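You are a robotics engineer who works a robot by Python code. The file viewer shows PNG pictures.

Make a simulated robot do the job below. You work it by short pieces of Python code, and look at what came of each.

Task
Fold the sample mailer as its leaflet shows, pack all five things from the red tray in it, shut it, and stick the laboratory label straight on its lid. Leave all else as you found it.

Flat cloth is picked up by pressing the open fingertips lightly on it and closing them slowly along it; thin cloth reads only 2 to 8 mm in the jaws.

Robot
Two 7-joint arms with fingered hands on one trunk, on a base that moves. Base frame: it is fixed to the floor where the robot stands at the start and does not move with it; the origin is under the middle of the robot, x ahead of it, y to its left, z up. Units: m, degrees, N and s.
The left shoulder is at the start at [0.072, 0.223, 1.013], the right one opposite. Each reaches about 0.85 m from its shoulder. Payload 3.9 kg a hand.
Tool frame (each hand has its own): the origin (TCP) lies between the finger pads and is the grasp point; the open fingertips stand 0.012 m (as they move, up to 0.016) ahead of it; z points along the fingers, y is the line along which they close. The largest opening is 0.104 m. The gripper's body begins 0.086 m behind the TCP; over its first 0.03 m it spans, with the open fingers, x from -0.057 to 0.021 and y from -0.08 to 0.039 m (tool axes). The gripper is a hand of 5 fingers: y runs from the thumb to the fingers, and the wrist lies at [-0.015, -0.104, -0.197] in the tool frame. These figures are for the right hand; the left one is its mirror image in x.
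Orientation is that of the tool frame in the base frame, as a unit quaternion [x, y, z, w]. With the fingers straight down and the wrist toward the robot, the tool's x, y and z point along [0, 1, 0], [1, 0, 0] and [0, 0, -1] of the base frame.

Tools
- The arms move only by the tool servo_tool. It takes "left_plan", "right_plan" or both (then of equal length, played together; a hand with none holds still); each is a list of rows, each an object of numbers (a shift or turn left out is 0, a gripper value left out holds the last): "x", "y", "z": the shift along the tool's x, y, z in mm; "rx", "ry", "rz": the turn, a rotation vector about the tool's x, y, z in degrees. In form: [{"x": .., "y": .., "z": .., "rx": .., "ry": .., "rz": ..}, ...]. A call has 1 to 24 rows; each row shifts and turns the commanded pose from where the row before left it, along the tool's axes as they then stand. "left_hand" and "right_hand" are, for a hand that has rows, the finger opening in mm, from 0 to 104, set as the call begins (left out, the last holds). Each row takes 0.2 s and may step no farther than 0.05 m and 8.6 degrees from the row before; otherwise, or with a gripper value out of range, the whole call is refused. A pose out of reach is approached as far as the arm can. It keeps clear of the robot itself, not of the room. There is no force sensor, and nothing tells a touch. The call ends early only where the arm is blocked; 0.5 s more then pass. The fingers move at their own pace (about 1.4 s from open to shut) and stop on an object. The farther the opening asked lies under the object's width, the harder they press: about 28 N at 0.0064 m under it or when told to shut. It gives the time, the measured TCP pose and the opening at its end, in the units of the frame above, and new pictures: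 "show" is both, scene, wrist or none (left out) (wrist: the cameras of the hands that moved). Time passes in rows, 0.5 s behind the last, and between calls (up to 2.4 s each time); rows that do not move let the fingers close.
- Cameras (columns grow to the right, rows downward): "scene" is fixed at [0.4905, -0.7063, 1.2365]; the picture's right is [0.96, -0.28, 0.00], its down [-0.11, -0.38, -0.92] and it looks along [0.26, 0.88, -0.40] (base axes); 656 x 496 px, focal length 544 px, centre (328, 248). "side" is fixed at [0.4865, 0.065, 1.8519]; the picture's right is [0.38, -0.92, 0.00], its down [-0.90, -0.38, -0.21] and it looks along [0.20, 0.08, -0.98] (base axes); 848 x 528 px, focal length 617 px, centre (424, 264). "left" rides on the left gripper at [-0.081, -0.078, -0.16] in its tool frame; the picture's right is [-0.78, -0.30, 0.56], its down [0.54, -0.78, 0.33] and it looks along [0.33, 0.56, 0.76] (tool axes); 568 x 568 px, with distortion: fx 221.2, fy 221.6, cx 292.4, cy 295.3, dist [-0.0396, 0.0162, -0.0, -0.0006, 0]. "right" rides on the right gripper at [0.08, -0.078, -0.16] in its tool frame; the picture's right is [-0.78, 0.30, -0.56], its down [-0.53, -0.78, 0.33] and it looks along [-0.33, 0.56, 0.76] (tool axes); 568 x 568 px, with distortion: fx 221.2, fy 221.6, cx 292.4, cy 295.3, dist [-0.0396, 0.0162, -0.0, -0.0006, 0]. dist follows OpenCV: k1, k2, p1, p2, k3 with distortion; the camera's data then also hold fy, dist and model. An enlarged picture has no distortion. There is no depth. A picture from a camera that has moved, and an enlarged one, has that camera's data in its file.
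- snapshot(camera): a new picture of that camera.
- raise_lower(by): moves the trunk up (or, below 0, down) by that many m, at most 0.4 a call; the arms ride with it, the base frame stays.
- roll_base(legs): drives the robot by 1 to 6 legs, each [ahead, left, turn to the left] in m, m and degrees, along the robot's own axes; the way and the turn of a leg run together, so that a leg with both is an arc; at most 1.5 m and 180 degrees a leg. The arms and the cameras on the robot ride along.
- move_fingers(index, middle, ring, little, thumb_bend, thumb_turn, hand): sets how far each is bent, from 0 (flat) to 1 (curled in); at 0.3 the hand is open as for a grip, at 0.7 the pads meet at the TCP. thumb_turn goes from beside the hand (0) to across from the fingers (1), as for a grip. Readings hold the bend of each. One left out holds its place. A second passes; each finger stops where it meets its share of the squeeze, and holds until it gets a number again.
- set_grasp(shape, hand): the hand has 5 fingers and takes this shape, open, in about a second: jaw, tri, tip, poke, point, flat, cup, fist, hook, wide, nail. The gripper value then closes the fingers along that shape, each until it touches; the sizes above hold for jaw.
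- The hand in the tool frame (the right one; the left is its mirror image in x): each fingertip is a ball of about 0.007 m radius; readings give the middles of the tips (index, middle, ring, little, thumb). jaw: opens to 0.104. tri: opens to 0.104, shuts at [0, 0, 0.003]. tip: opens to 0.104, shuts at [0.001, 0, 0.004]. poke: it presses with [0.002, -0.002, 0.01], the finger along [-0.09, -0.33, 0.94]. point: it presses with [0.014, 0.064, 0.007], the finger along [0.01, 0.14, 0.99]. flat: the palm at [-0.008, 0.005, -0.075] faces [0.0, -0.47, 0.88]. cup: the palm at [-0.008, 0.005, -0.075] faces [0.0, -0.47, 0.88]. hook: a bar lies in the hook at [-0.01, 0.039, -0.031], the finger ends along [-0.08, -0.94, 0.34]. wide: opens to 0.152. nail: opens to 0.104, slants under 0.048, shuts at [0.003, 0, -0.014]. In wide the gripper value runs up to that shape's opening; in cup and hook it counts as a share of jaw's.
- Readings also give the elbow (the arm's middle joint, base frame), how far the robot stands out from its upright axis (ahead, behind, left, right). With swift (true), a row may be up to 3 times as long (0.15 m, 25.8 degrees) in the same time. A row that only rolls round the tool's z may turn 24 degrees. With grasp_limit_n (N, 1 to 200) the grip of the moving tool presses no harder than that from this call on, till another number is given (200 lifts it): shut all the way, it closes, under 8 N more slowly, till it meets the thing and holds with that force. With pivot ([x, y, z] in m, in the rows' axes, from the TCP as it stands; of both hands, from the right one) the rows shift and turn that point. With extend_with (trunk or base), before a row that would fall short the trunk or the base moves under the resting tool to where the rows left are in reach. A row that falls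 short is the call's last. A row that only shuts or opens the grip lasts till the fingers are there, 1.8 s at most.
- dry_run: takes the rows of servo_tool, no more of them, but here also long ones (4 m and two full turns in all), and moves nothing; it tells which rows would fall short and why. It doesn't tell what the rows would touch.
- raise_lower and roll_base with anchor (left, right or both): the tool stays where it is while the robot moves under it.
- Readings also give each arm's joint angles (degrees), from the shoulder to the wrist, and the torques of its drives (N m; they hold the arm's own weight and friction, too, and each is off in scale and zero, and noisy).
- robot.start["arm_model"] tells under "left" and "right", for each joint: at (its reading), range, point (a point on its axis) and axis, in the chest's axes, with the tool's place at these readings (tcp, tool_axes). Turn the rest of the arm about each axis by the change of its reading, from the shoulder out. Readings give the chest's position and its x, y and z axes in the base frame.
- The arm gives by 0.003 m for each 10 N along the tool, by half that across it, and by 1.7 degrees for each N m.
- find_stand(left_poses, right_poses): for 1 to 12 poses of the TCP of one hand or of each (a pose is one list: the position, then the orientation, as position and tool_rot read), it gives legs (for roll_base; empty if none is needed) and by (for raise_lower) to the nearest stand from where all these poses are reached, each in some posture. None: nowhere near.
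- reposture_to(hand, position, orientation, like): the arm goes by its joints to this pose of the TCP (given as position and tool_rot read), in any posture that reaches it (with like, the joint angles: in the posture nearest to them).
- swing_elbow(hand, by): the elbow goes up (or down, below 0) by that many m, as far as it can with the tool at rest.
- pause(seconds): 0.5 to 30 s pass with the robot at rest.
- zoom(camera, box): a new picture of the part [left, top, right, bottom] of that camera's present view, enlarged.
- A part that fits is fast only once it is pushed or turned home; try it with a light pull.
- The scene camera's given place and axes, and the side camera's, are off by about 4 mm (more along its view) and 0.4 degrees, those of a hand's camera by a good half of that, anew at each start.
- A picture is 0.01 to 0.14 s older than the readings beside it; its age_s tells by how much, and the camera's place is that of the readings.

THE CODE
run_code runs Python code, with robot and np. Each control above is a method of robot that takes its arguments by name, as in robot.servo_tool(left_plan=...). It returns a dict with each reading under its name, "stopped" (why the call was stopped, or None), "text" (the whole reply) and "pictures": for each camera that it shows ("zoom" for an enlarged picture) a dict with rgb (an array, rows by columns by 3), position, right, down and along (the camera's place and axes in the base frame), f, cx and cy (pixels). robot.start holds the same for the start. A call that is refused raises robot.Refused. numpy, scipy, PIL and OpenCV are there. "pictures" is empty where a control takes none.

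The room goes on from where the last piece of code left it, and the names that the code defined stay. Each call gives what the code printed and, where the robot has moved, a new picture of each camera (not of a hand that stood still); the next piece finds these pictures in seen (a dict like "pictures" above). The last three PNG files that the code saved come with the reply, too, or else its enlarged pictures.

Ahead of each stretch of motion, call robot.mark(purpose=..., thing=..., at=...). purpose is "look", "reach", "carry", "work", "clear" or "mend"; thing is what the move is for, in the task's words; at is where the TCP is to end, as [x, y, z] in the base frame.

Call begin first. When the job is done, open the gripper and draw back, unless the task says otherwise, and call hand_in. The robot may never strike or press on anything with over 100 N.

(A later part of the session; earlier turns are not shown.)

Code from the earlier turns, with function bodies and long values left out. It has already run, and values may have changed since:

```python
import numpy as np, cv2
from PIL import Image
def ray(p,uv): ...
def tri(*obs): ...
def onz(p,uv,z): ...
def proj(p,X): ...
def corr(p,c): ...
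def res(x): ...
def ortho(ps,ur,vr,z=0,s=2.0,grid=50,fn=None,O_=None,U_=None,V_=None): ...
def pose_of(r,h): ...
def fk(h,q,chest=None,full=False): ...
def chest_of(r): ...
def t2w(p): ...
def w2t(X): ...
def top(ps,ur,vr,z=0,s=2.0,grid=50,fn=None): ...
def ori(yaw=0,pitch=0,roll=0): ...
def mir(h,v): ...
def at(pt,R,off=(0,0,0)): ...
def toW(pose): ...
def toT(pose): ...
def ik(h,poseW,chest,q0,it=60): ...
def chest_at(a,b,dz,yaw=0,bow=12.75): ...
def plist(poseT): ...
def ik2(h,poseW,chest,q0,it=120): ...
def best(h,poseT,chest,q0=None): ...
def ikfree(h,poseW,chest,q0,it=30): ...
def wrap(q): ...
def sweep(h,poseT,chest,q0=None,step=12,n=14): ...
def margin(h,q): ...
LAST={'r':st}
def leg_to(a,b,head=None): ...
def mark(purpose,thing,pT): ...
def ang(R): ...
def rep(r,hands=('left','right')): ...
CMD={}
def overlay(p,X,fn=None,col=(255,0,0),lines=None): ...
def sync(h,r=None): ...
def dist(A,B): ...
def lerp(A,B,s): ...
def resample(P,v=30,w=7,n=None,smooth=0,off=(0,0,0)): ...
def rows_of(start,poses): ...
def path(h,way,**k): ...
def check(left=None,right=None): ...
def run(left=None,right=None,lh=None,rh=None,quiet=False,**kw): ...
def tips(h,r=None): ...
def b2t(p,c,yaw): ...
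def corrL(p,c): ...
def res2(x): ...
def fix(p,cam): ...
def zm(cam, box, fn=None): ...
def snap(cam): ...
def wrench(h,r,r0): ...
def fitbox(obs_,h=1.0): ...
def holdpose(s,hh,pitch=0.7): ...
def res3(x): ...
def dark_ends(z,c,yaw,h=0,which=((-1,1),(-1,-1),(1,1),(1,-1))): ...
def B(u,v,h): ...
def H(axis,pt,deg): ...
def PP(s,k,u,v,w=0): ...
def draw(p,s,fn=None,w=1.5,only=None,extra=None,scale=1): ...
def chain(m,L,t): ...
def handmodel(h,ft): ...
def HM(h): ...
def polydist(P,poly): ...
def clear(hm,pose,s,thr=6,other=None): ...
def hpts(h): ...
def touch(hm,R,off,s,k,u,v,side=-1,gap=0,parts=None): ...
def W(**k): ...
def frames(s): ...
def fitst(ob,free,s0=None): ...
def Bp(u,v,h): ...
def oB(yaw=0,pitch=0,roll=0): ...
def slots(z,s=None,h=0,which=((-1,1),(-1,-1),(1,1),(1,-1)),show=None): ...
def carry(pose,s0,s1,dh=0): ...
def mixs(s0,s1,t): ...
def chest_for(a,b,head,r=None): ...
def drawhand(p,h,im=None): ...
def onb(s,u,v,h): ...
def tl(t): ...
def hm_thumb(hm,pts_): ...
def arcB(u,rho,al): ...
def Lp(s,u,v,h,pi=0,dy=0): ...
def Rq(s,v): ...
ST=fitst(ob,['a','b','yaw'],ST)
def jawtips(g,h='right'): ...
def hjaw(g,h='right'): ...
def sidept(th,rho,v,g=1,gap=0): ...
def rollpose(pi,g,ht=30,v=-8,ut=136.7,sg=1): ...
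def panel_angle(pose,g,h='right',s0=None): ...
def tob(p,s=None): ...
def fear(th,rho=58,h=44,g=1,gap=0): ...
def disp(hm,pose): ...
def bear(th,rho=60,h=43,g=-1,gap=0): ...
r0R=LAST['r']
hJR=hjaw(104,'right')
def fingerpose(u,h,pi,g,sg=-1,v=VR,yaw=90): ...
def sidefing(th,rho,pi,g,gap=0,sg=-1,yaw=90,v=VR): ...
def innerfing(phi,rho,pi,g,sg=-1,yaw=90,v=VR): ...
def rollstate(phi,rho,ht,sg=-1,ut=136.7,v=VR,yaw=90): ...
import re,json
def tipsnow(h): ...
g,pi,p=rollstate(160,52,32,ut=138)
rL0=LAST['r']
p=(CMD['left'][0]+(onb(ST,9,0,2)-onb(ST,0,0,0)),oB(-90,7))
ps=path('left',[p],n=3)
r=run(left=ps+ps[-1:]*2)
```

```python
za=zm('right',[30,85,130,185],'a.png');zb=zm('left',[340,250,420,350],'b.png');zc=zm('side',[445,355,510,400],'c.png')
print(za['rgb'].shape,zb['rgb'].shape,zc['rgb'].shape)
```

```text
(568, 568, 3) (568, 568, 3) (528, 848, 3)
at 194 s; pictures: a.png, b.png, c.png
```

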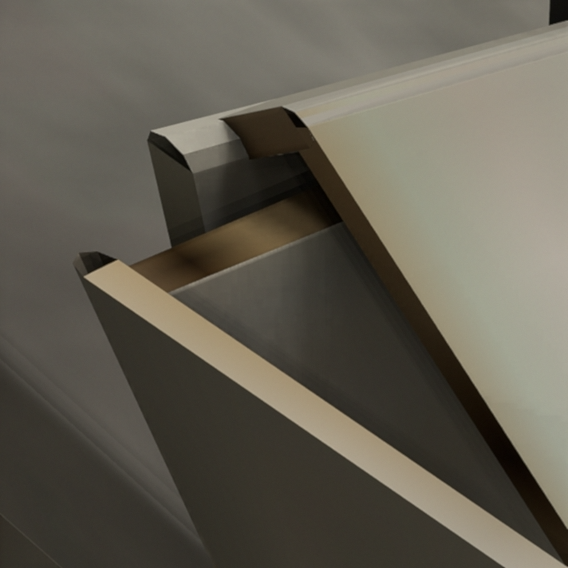

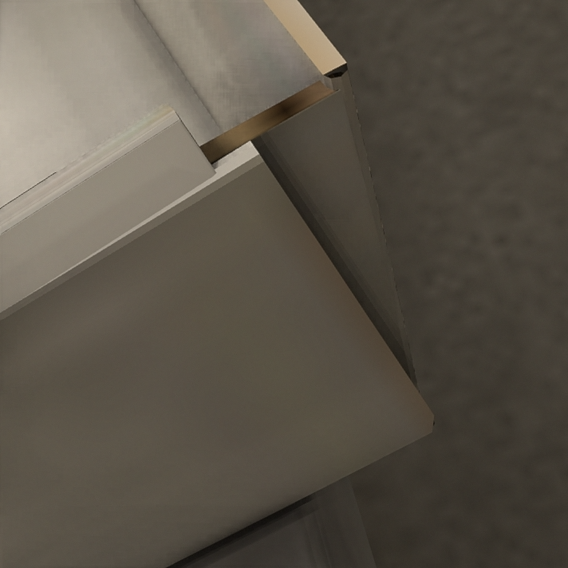

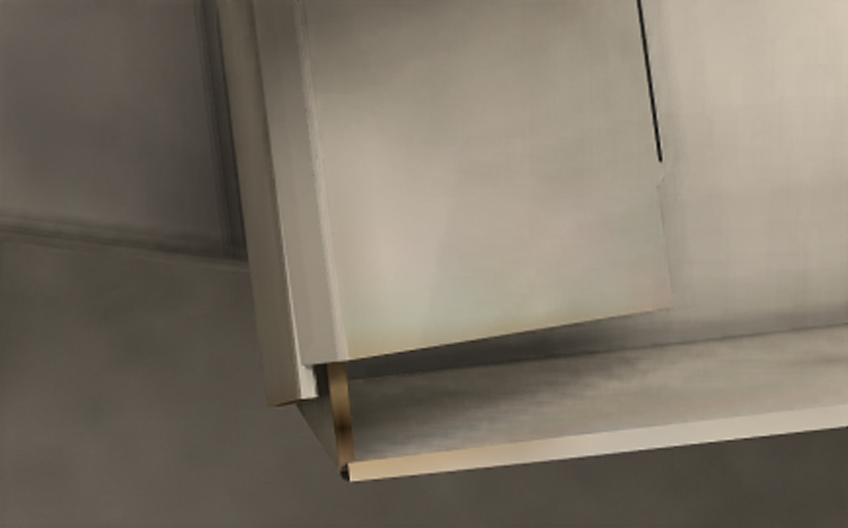

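```python
way=[(onb(ST,25,-75,8),oB(0,0)),(onb(ST,25,-67,8),oB(0,0)),(onb(ST,25,-60,7),oB(0,0)),(onb(ST,25,-60,-1),oB(0,0))]
print([clear(hJR,p,W(F=88),3) for p in way])
mark('work','front wall of the mailer',way[-1][0])
r=run(right=way+way[-1:])
print(wrench('right',r,r0R),r['left_opening'],np.round(tob(tips('left')),1))
za=zm('right',[0,30,300,330],'a.png');zc=zm('side',[440,265,540,405],'c.png')
print(np.round(tob(tipsnow('left')),1))
```

```text
[['base:midT -3', 'table:midT 0'], ['base:midT -3', 'F:thB 2', 'table:midT 0'], ['base:midT -4', 'F:thB -5', 'table:midT -1'], ['base:ringT -8', 'F:thB -8', 'table:idxT -7']]
t 195.2 stopped: None
right [-17.4  42.8   7.6] [13.2  2.2 -0.3]  meas-cmd [-2.7  3.3  8.6] rot [ 2.2  0.2 -0.3] fk-meas [ 0.6 -1.8  1.1] open 0.1013 
   q [44.5, 12.8, -55.0, 92.7, 15.1, -77.6, 43.0] tq [9.14, 0.8, -0.65, -0.94, 0.58, -0.23, -0.15] elbow [ 267. -233.  129.]
[ -3.6   1.3 -17.4] 0.0346 [[ -83.7   -7.    39. ]
 [ -82.8   10.3   40.6]
 [ -85.7   26.3   42.6]
 [ -86.5   41.7   54.3]
 [-133.1   -0.8   33.7]]
[[ -81.7   -8.9   39.5]
 [ -80.5    7.6   40.5]
 [ -82.5   24.7   43.5]
 [ -84.6   39.5   55.5]
 [-130.3   -3.8   34.5]]
at 195 s; pictures: scene, right, left, side, a.png, c.png
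```

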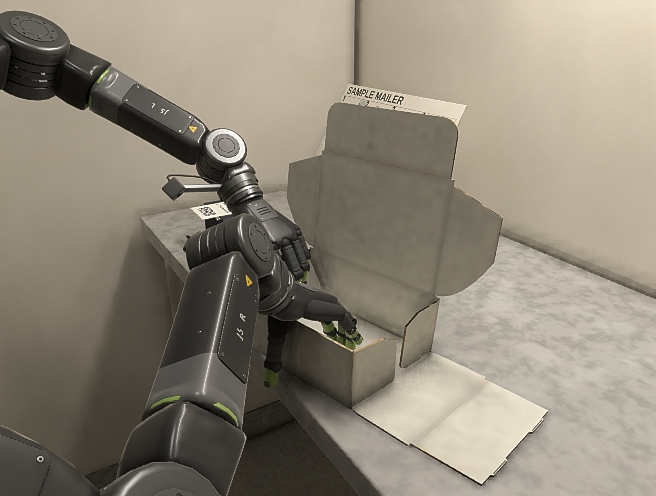

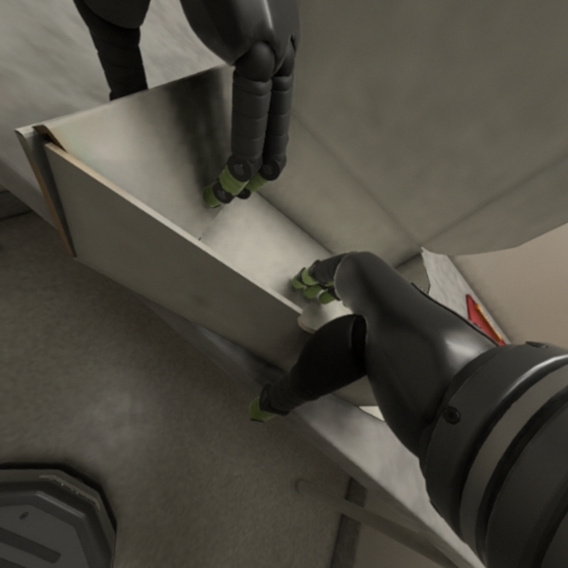

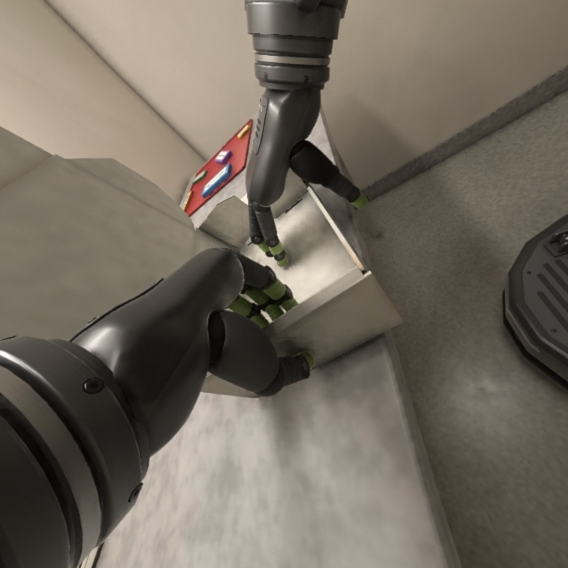

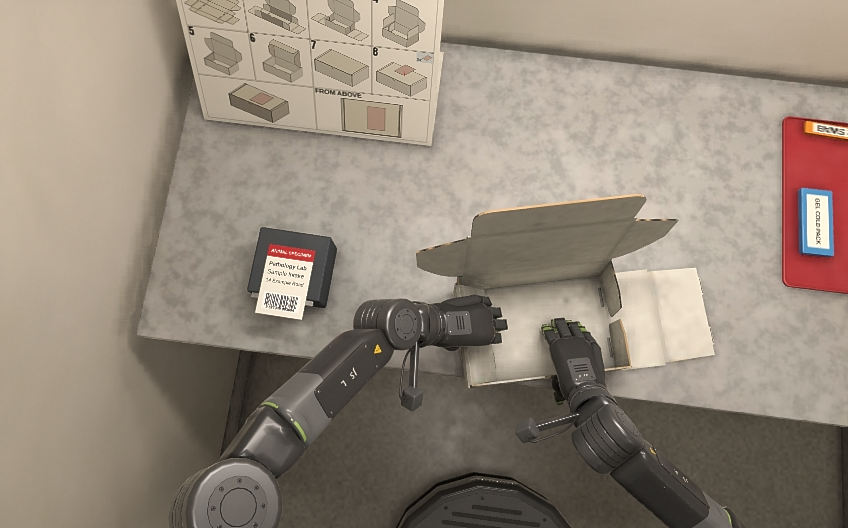

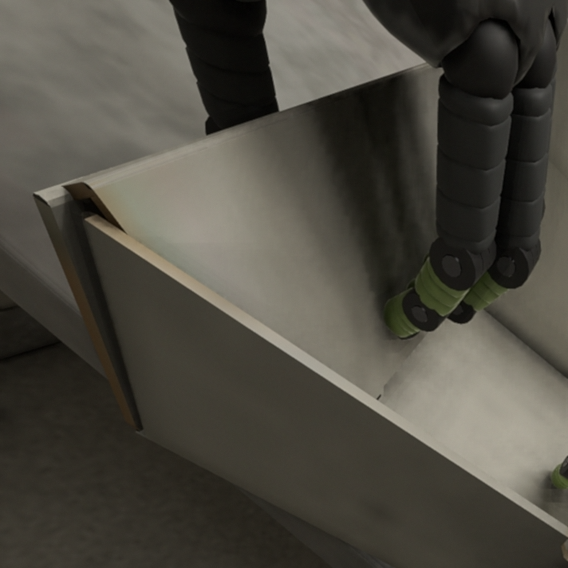

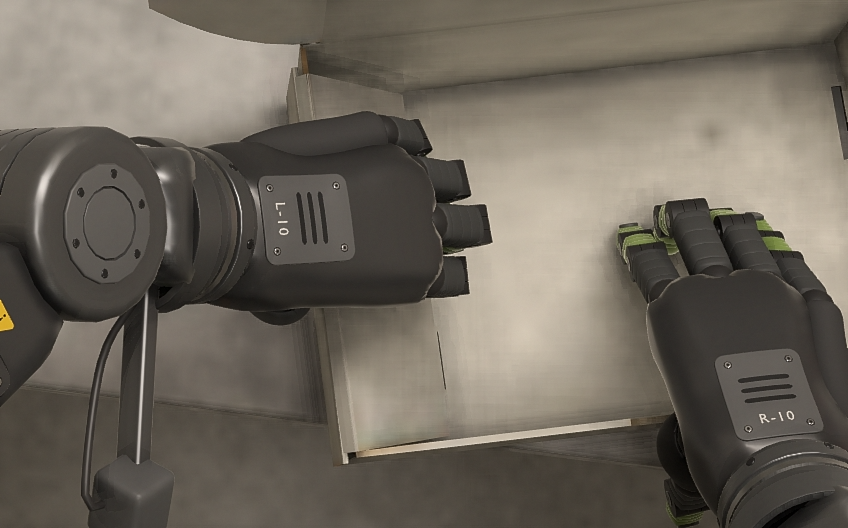

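```python
z=zm('side',[420,250,640,420]);s1=fitst(slots(z,which=((1,1),(1,-1))),['a','b','yaw'])
sx=dict(s1);sx.update(SL=89,IL=143,GL=55,F=91,B=82,BL=90,FL=90)
za=zm('side',[440,262,505,302]);draw(za,sx,'a.png',w=0)
zb=zm('side',[440,262,505,302],'b.png')
zc=zm('right',[0,100,100,200],'c.png')
print(np.round(tob(tipsnow('left'),s1),1))
```

```text
{'a': -50.5, 'b': 93.9, 'yaw': 13.9} res mm [0.]
[[ -84.6   -9.5   39.5]
 [ -83.3    7.    40.5]
 [ -85.2   24.1   43.5]
 [ -87.1   39.    55.5]
 [-133.1   -4.    34.5]]
at 195 s; pictures: scene, side, a.png, b.png, c.png
```

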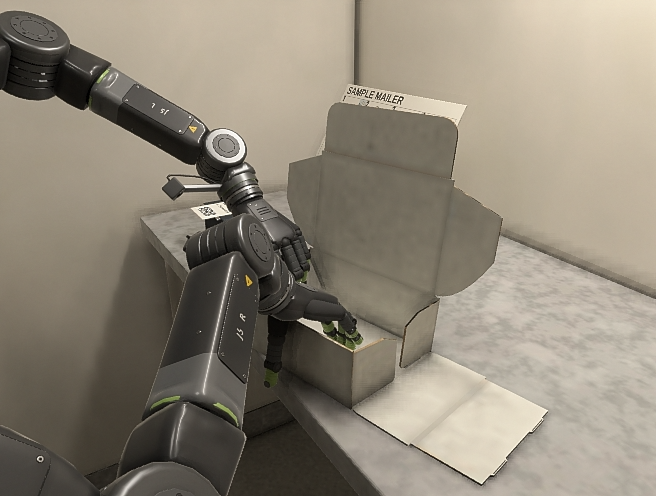

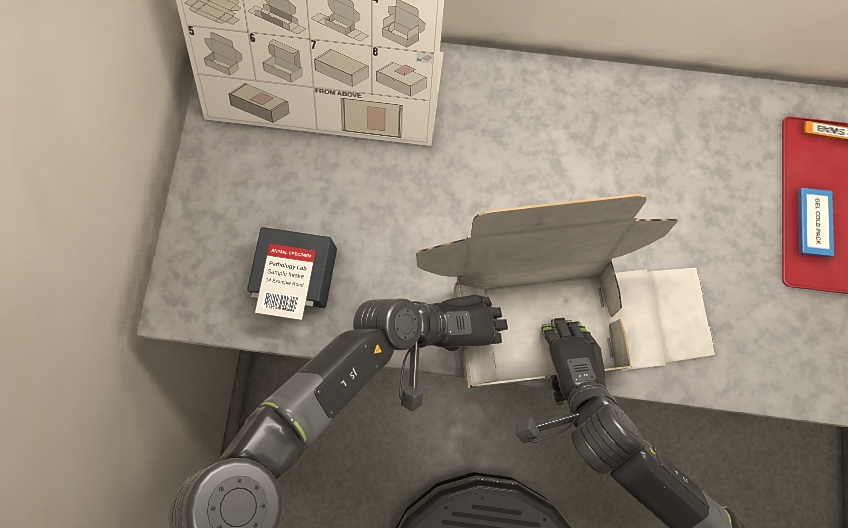

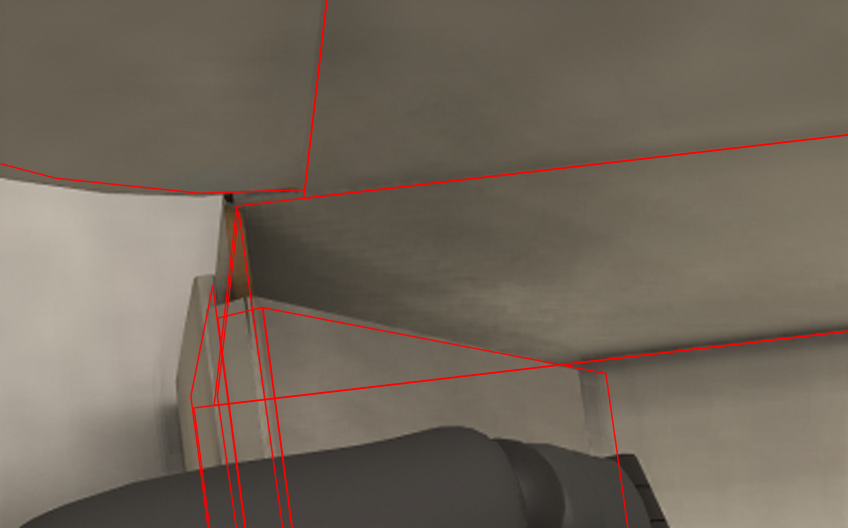

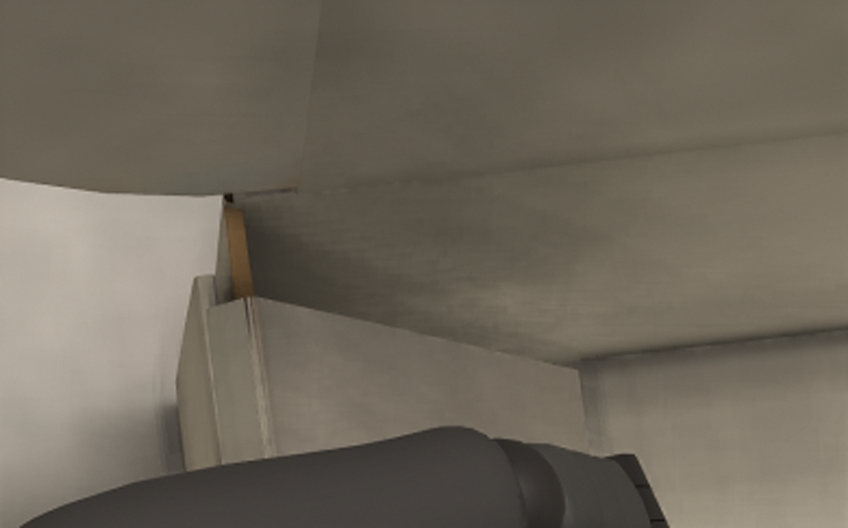

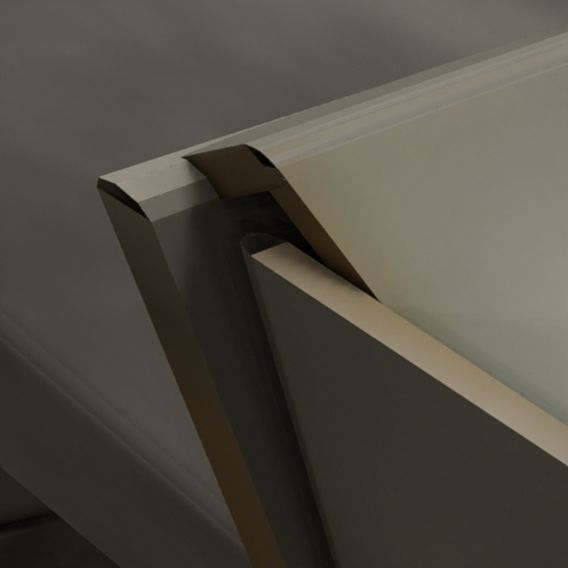

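```python
ST.update(a=-50.5,b=93.9,yaw=13.9,SL=88,IL=145,GL=45,F=82,B=82,BL=88,FL=88)
hLn=HM('left')
PW=(onb(ST,104,-21,100),oB(-15,12))
way=[(onb(ST,23,-64,50),oB(0,0)),(onb(ST,30,-62,100),oB(-2,3)),(onb(ST,70,-42,112),oB(-10,9)),PW]
ps=path('right',way,v=[26,30,30,24],smooth=0.4)
for p in ps: print(np.round(tob(p[0])),clear(hJR,p,ST,8,(hLn,CMD['left'])))
check(right=ps)
mark('mend','front wall and right back ear of the mailer',PW[0])
r=run(right=ps,quiet=True)
r=robot.set_grasp(shape='wide',hand='right');rep(r);print(r['right_fingertips'],r['right_bend'])
z=zm('side',[420,250,680,420]);im=draw(z,ST);Image.fromarray(drawhand(z,'right',im)).save('a.png')
w=snap('right');draw(w,ST,'b.png',scale=1.5)
```

```text
[ 22. -63.  25.] ['F:thB -2']
[ 23. -64.  51.] []
[ 27. -63.  80.] []
[ 38. -58. 102.] []
[ 64. -45. 110.] []
[ 85. -33. 107.] ['F:thT 7']
[104. -21. 100.] ['F:thT 8']
right every row is in reach
right 
t 198.7 stopped: None
left [-155.7   65.1   39.2] [-76.5   7.1  -0.4]  meas-cmd [ 1.4  2.1 -2.3] rot [-0.4 -0.2  0.1] fk-meas [-0.6 -1.   1.8] open 0.0296 
   q [98.3, 35.0, -127.4, 74.9, -21.4, 35.8, 99.4] tq [17.95, -0.47, 6.54, -1.63, 0.45, -0.23, 0.05] elbow [-414. -176.  378.]
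right [55.4 99.8 97.8] [-1.  11.8 -0.1]  meas-cmd [-0.1  1.3 -2.2] rot [-0.2 -0.1  0.1] fk-meas [-0.3 -0.8  2.5] open 0.1511 
   q [49.9, 17.4, -48.5, 98.1, 9.7, -84.4, 49.5] tq [16.96, -0.02, 3.39, 3.95, -0.68, 0.74, -0.06] elbow [ 294. -218.  159.]
[[0.0054, 0.0808, -0.0133], [-0.0103, 0.0826, -0.0116], [-0.026, 0.0806, -0.0146], [-0.0451, 0.0744, -0.0326], [0.0011, -0.0828, -0.0149]] [0.15, 0.17, 0.15, 0.05, 0.0, 1.0]
at 199 s; pictures: scene, right, left, side, a.png, b.png
```

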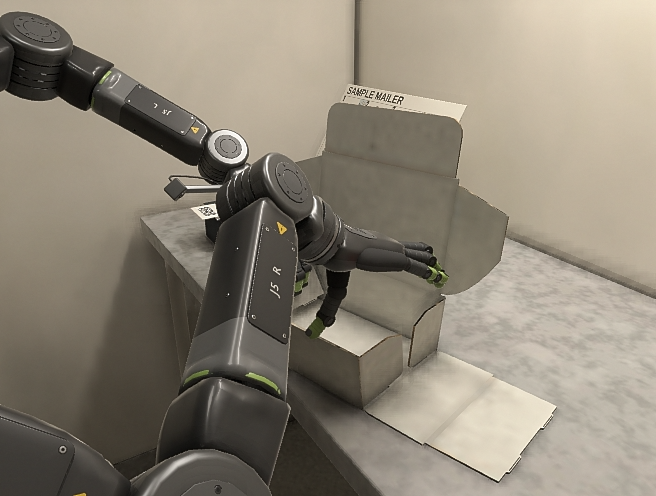

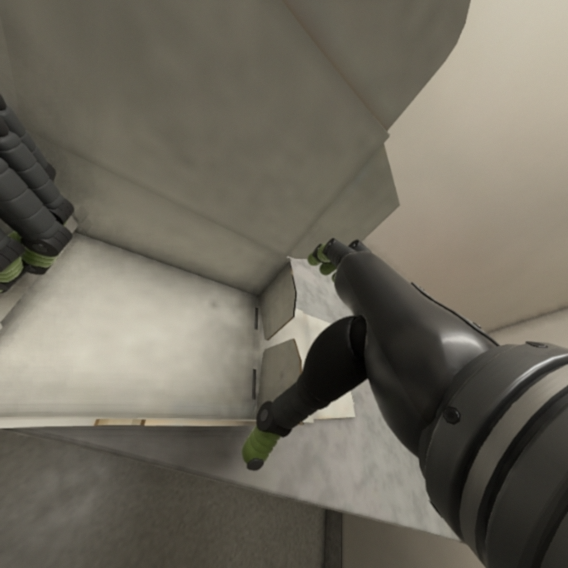

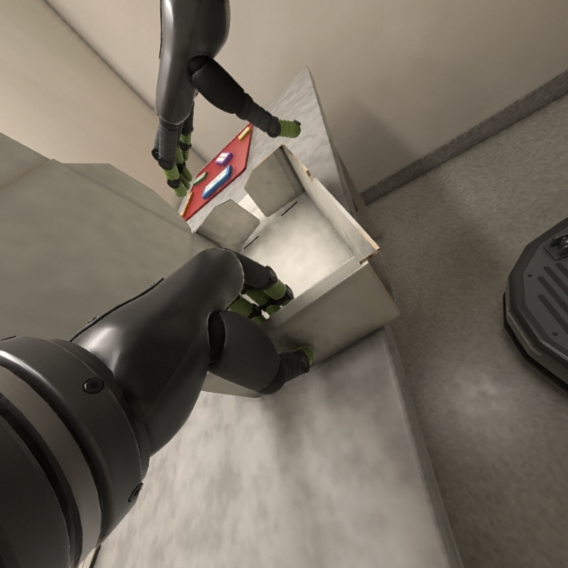

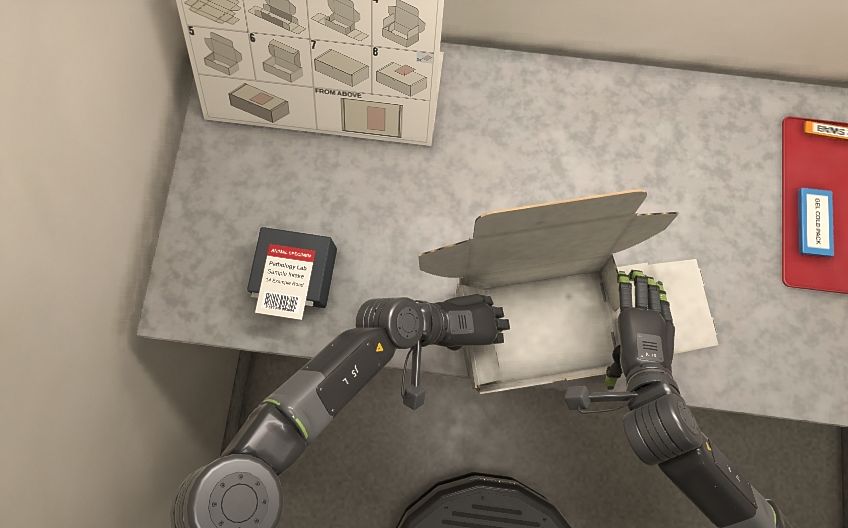

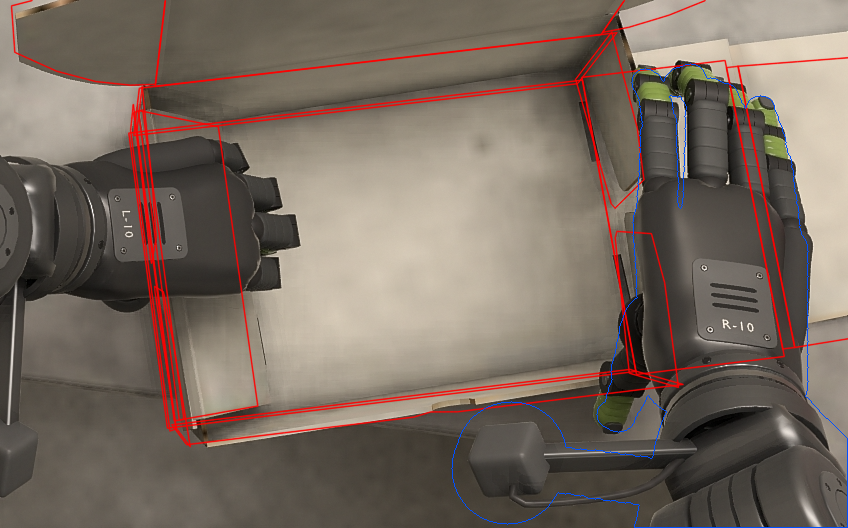

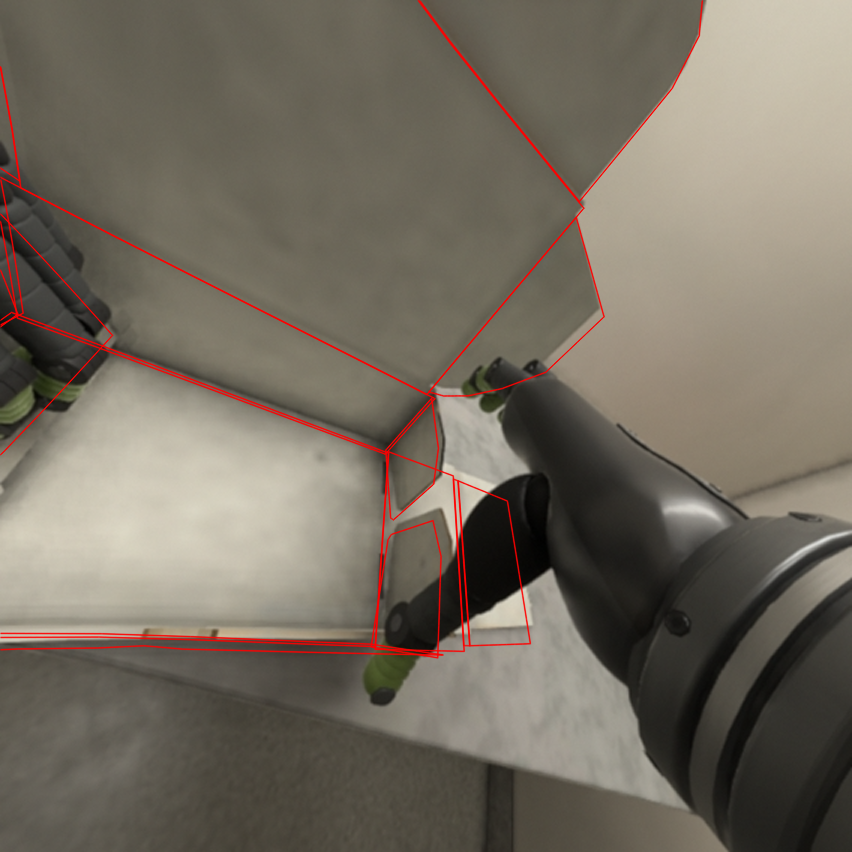

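```python
z1=zm('side',[440,240,740,420],'a.png');z2=zm('scene',[280,240,580,496],'b.png');z3=zm('left',[160,120,420,380],'c.png')
print(np.round(tob(tipsnow('left')),1))
```

```text
[[ -84.6   -9.5   39.5]
 [ -84.3    7.5   40.5]
 [ -86.6   23.7   43.5]
 [ -90.3   39.6   55.5]
 [-129.2   -5.1   36.5]]
at 199 s; pictures: scene, side, a.png, b.png, c.png
```

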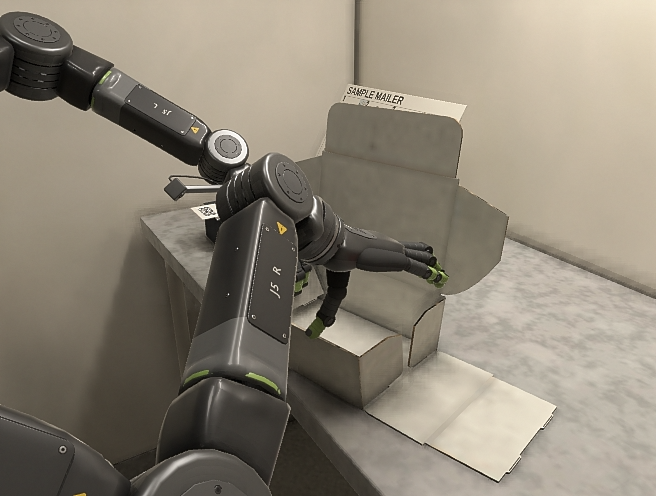

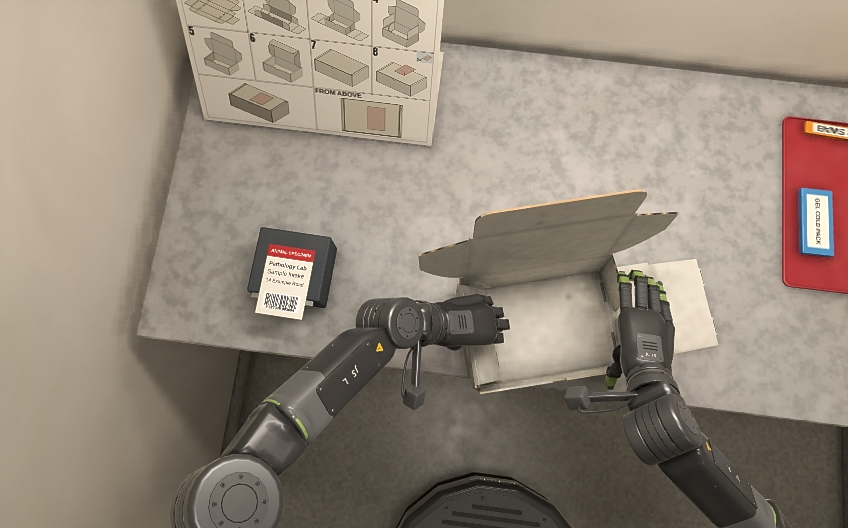

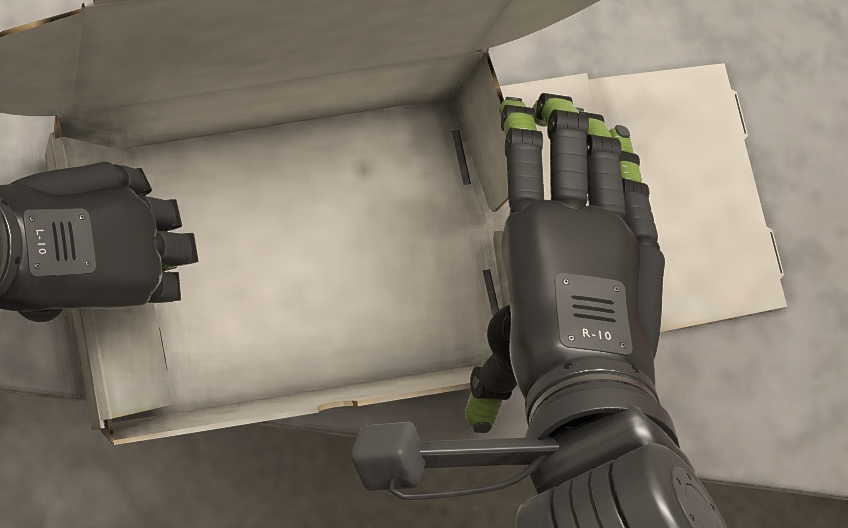

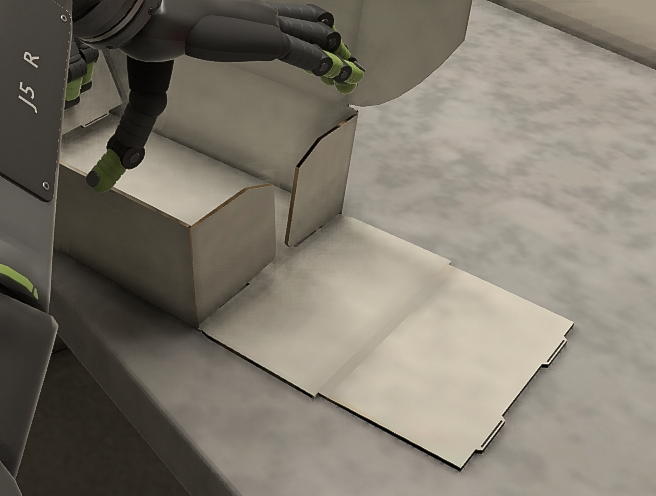

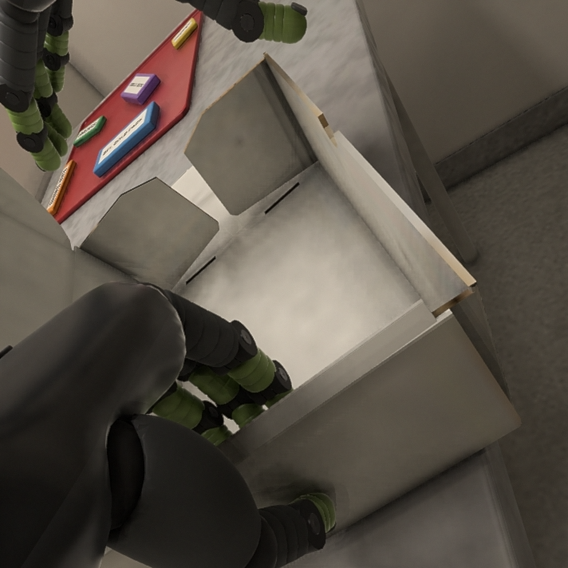

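```python
ob=[(z1,(461,157),'base',(121.5,43,0.7)),(z1,(723,64),'IR',(294.3,75.4)),(z1,(787,307),'IR',(294.3,-75.4)),(z1,(113,443),'F',(-125.3,-162,-1)),(z1,(488,51),'B',(125.3,162,0)),(z1,(57,117),'B',(-125.3,162,0)),
(z2,(573,324),'IR',(294.3,75.4)),(z2,(461,467),'IR',(294.3,-75.4)),(z2,(191,227),'F',(125.3,-162,0)),(z2,(355,113),'B',(125.3,162,0)),(z2,(199,326),'base',(126,-81,0)),(z2,(298,166),'BR',(201.6,144,0)),(z2,(245,189),'FR',(177,-156,0)),
(z3,(282,197),'base',(121.5,-43,0.7)),(z3,(201,269),'base',(121.5,43,0.7)),(z3,(474,283),'F',(-125.3,-162,0)),(z3,(266,55),'F',(125.3,-162,0)),(z3,(157,178),'BR',(177,156,0)),(z3,(521,427),'SL',(-128.2,-82.6,-1.5)),(z3,(452,315),'SL',(-209.4,-82.6,-1.5)),(z1,(101,430),'SL',(-209.4,-82.6,0)),(z1,(170,405),'IL',(-294.3,-75.4,-1.5))]
s1=fitst(ob,['a','b','yaw','br','dh','bp','F','B','BR','FR','SL','IL'])
draw(z1,s1,'a.png',w=0);draw(z2,s1,'b.png',w=0);draw(z3,s1,'c.png',w=0)
print(np.round(tob(tipsnow('left'),s1),1));print(np.round(tob(tipsnow('right'),s1),1))
```

```text
{'a': -45.1, 'b': 99.6, 'yaw': 15.9, 'br': 0.1, 'dh': 0.7, 'bp': 0.3, 'F': 82.9, 'B': 83.1, 'BR': 86.2, 'FR': 89.2, 'SL': 88.6, 'IL': 149.7} res mm [ 0.4  0.6  1.4  0.   1.5  0.7  1.8  1.1  0.5  1.3  2.   2.9  0.1  1.
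  0.6  0.5  1.9 28.1  2.   1.   1.7  1. ]
[[ -91.7  -10.4   38.8]
 [ -90.8    6.6   39.7]
 [ -92.5   22.9   42.6]
 [ -95.7   39.    54.5]
 [-136.1   -4.4   35.7]]
[[ 113.2   47.9  128.7]
 [ 130.    44.7  127.7]
 [ 144.7   38.1  129.8]
 [ 158.6   22.6  146.9]
 [  71.5 -107.2   96.5]]
at 199 s; pictures: scene, side, a.png, b.png, c.png
```

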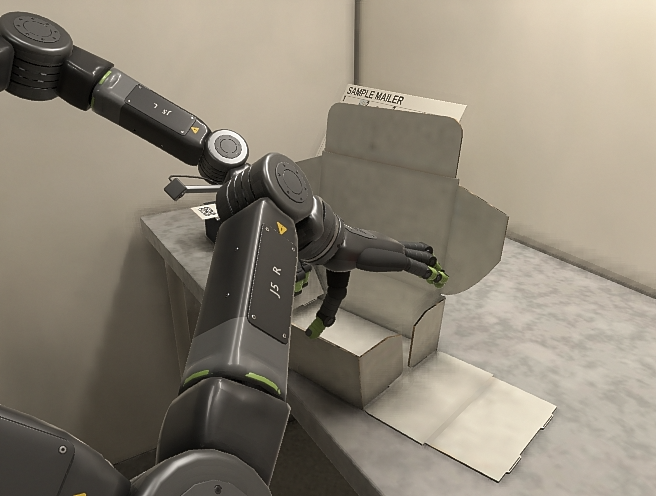

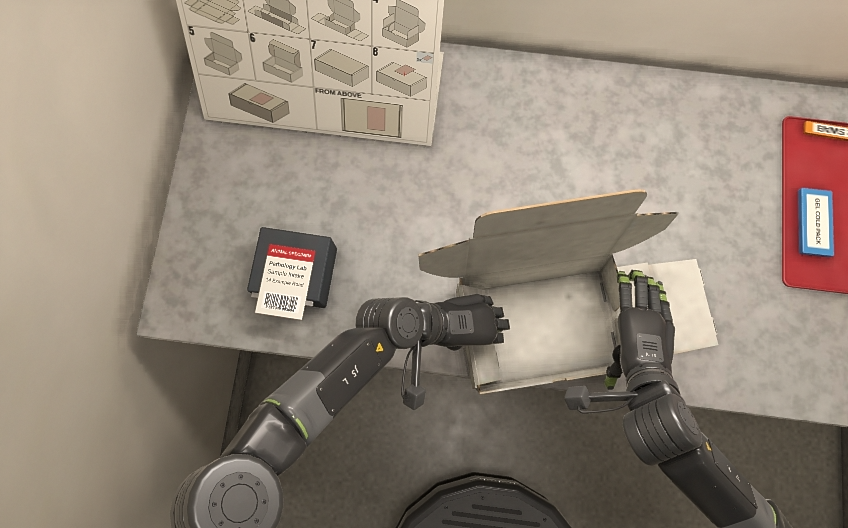

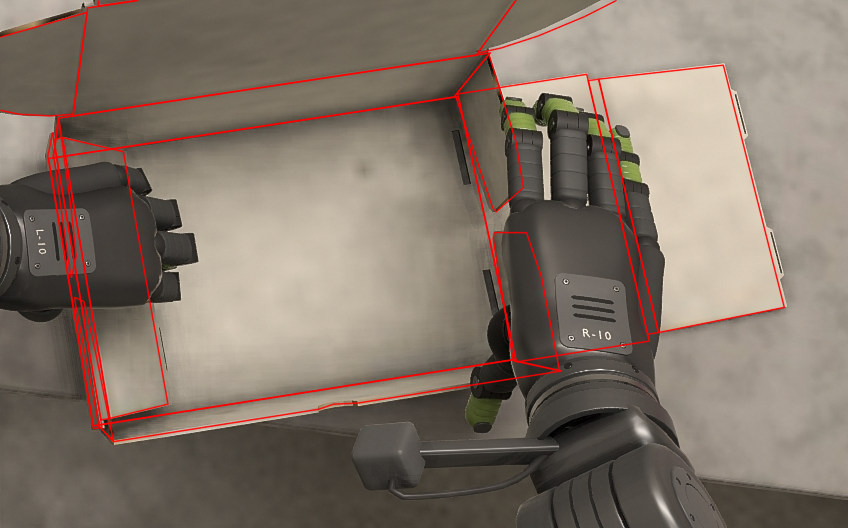

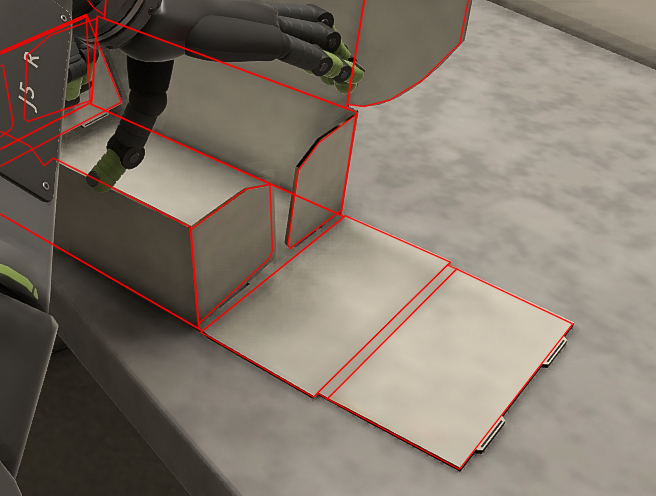

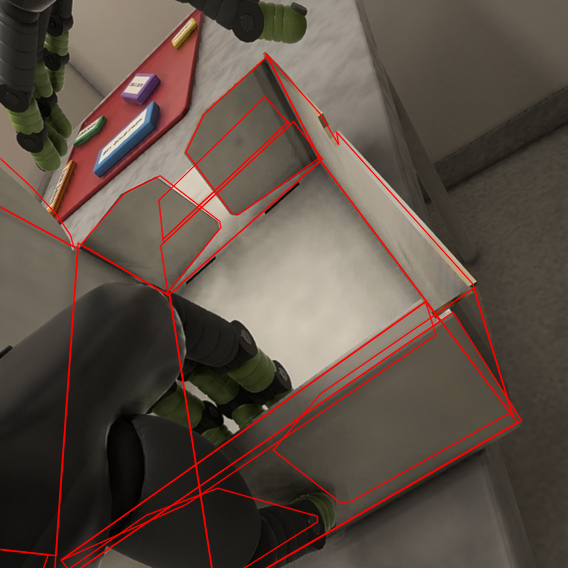

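```python
ST.update(s1);ST.update(br=0,bp=0,dh=0);ST.pop('GL',None)
Rw=oB(-20,12);gro=np.array([-2.5,81.7,-12.5])
P1=at(onb(ST,127.5,53,83),Rw,gro)
hW=HM('right')
way=[(P1[0]+[0,0,24],Rw),P1]
ps=path('right',way,v=[20,12])
for p in ps: print(np.round(tob(p[0]+p[1]@gro)),np.round(tob(p[0]+p[1]@[1,-82.8,-15])),clear(hW,p,ST,8))
r=run(right=ps)
print(np.round(tob(tips('right')),1))
z2=zm('scene',[330,240,510,400]);Image.fromarray(z2['rgb']).save('a.png');z3=zm('left',[160,120,320,280],'b.png')
```

```text
[125.  50. 115.] [  70. -101.   83.] ['F:thT 2']
[128.  53. 102.] [ 69. -97.  71.] ['F:thT -2']
[128.  53.  93.] [ 69. -97.  61.] ['F:thP -3', 'BR:midT 7']
[128.  53.  83.] [ 69. -97.  51.] ['F:thP -8', 'BR:midT -0']
t 200.1 stopped: None
right [ 55.8 109.6  52.3] [-3.8 11.1 -0.2]  meas-cmd [ 0.9  1.  -1.5] rot [-0.9 -0.1  0.3] fk-meas [-2.3 -1.7  1.6] open 0.152 
   q [47.0, 15.6, -49.8, 92.0, 5.5, -79.7, 52.3] tq [15.86, -0.07, 2.32, 3.45, -0.64, 0.77, -0.01] elbow [ 281. -223.  139.]
[[120.2  56.6  82.5]
 [136.6  52.7  80.9]
 [151.5  46.9  85. ]
 [165.4  31.2 103.8]
 [ 71.7 -99.1  51.5]]
at 200 s; pictures: scene, right, side, a.png, b.png
```

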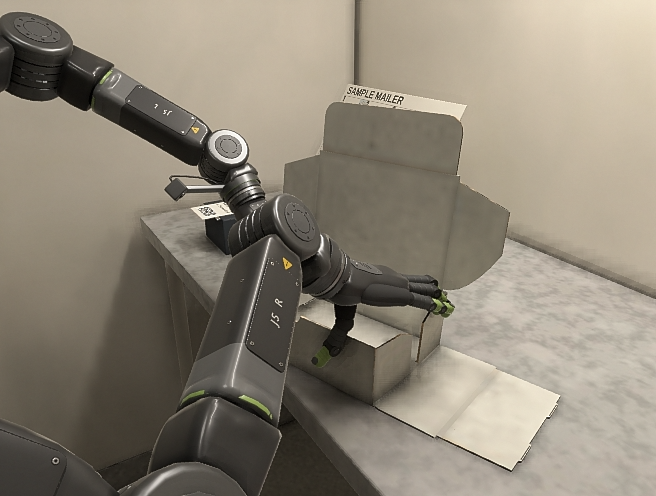

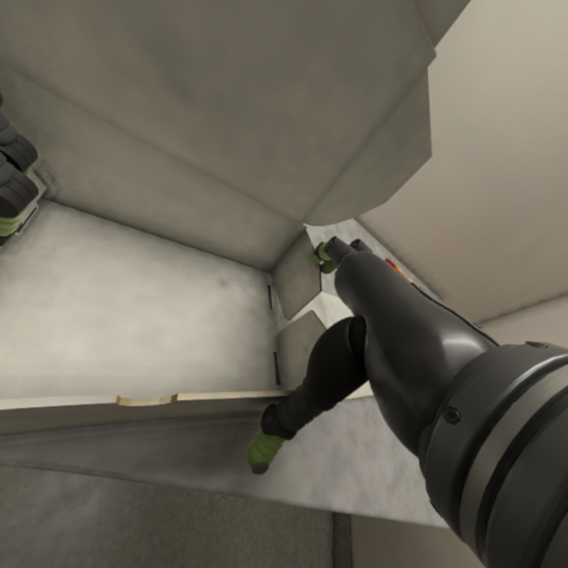

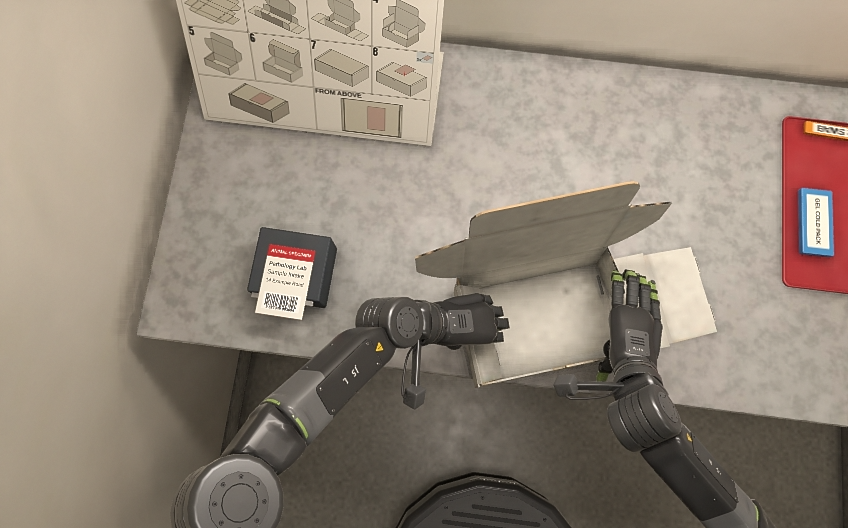

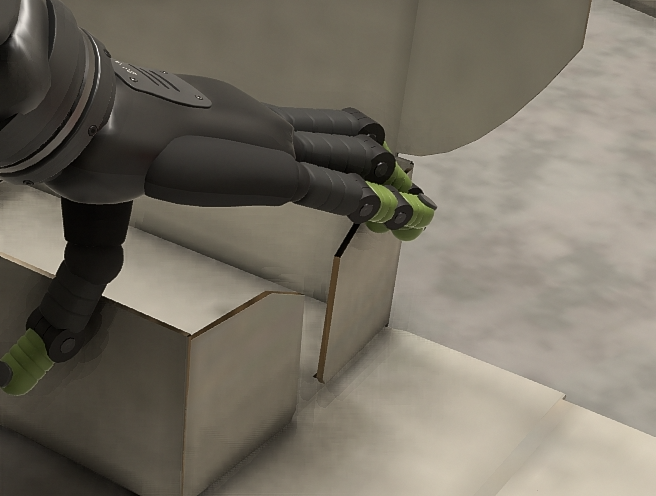

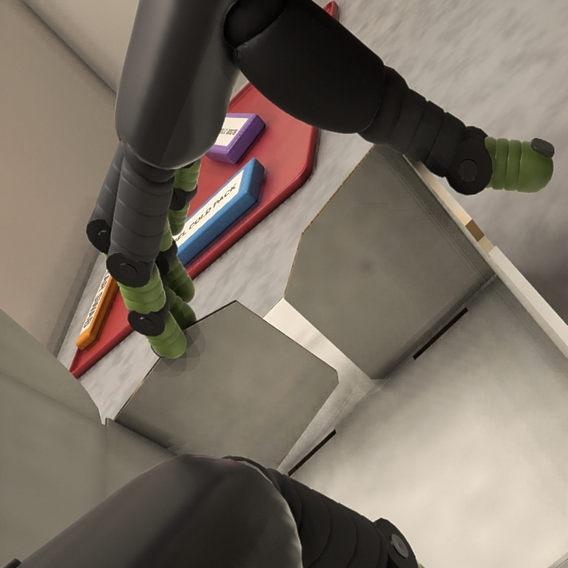

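```python
z1=zm('side',[440,230,740,410],'a.png');z2=zm('scene',[280,240,580,496],'b.png');z3=zm('left',[160,120,420,380],'c.png')
print(np.round(tob(tipsnow('left')),1))
```

```text
[[ -91.7  -10.6   39.5]
 [ -92.1    6.    40.5]
 [ -94.7   22.9   44.5]
 [ -95.6   38.6   55.5]
 [-136.1   -4.6   36.5]]
at 200 s; pictures: scene, side, a.png, b.png, c.png
```

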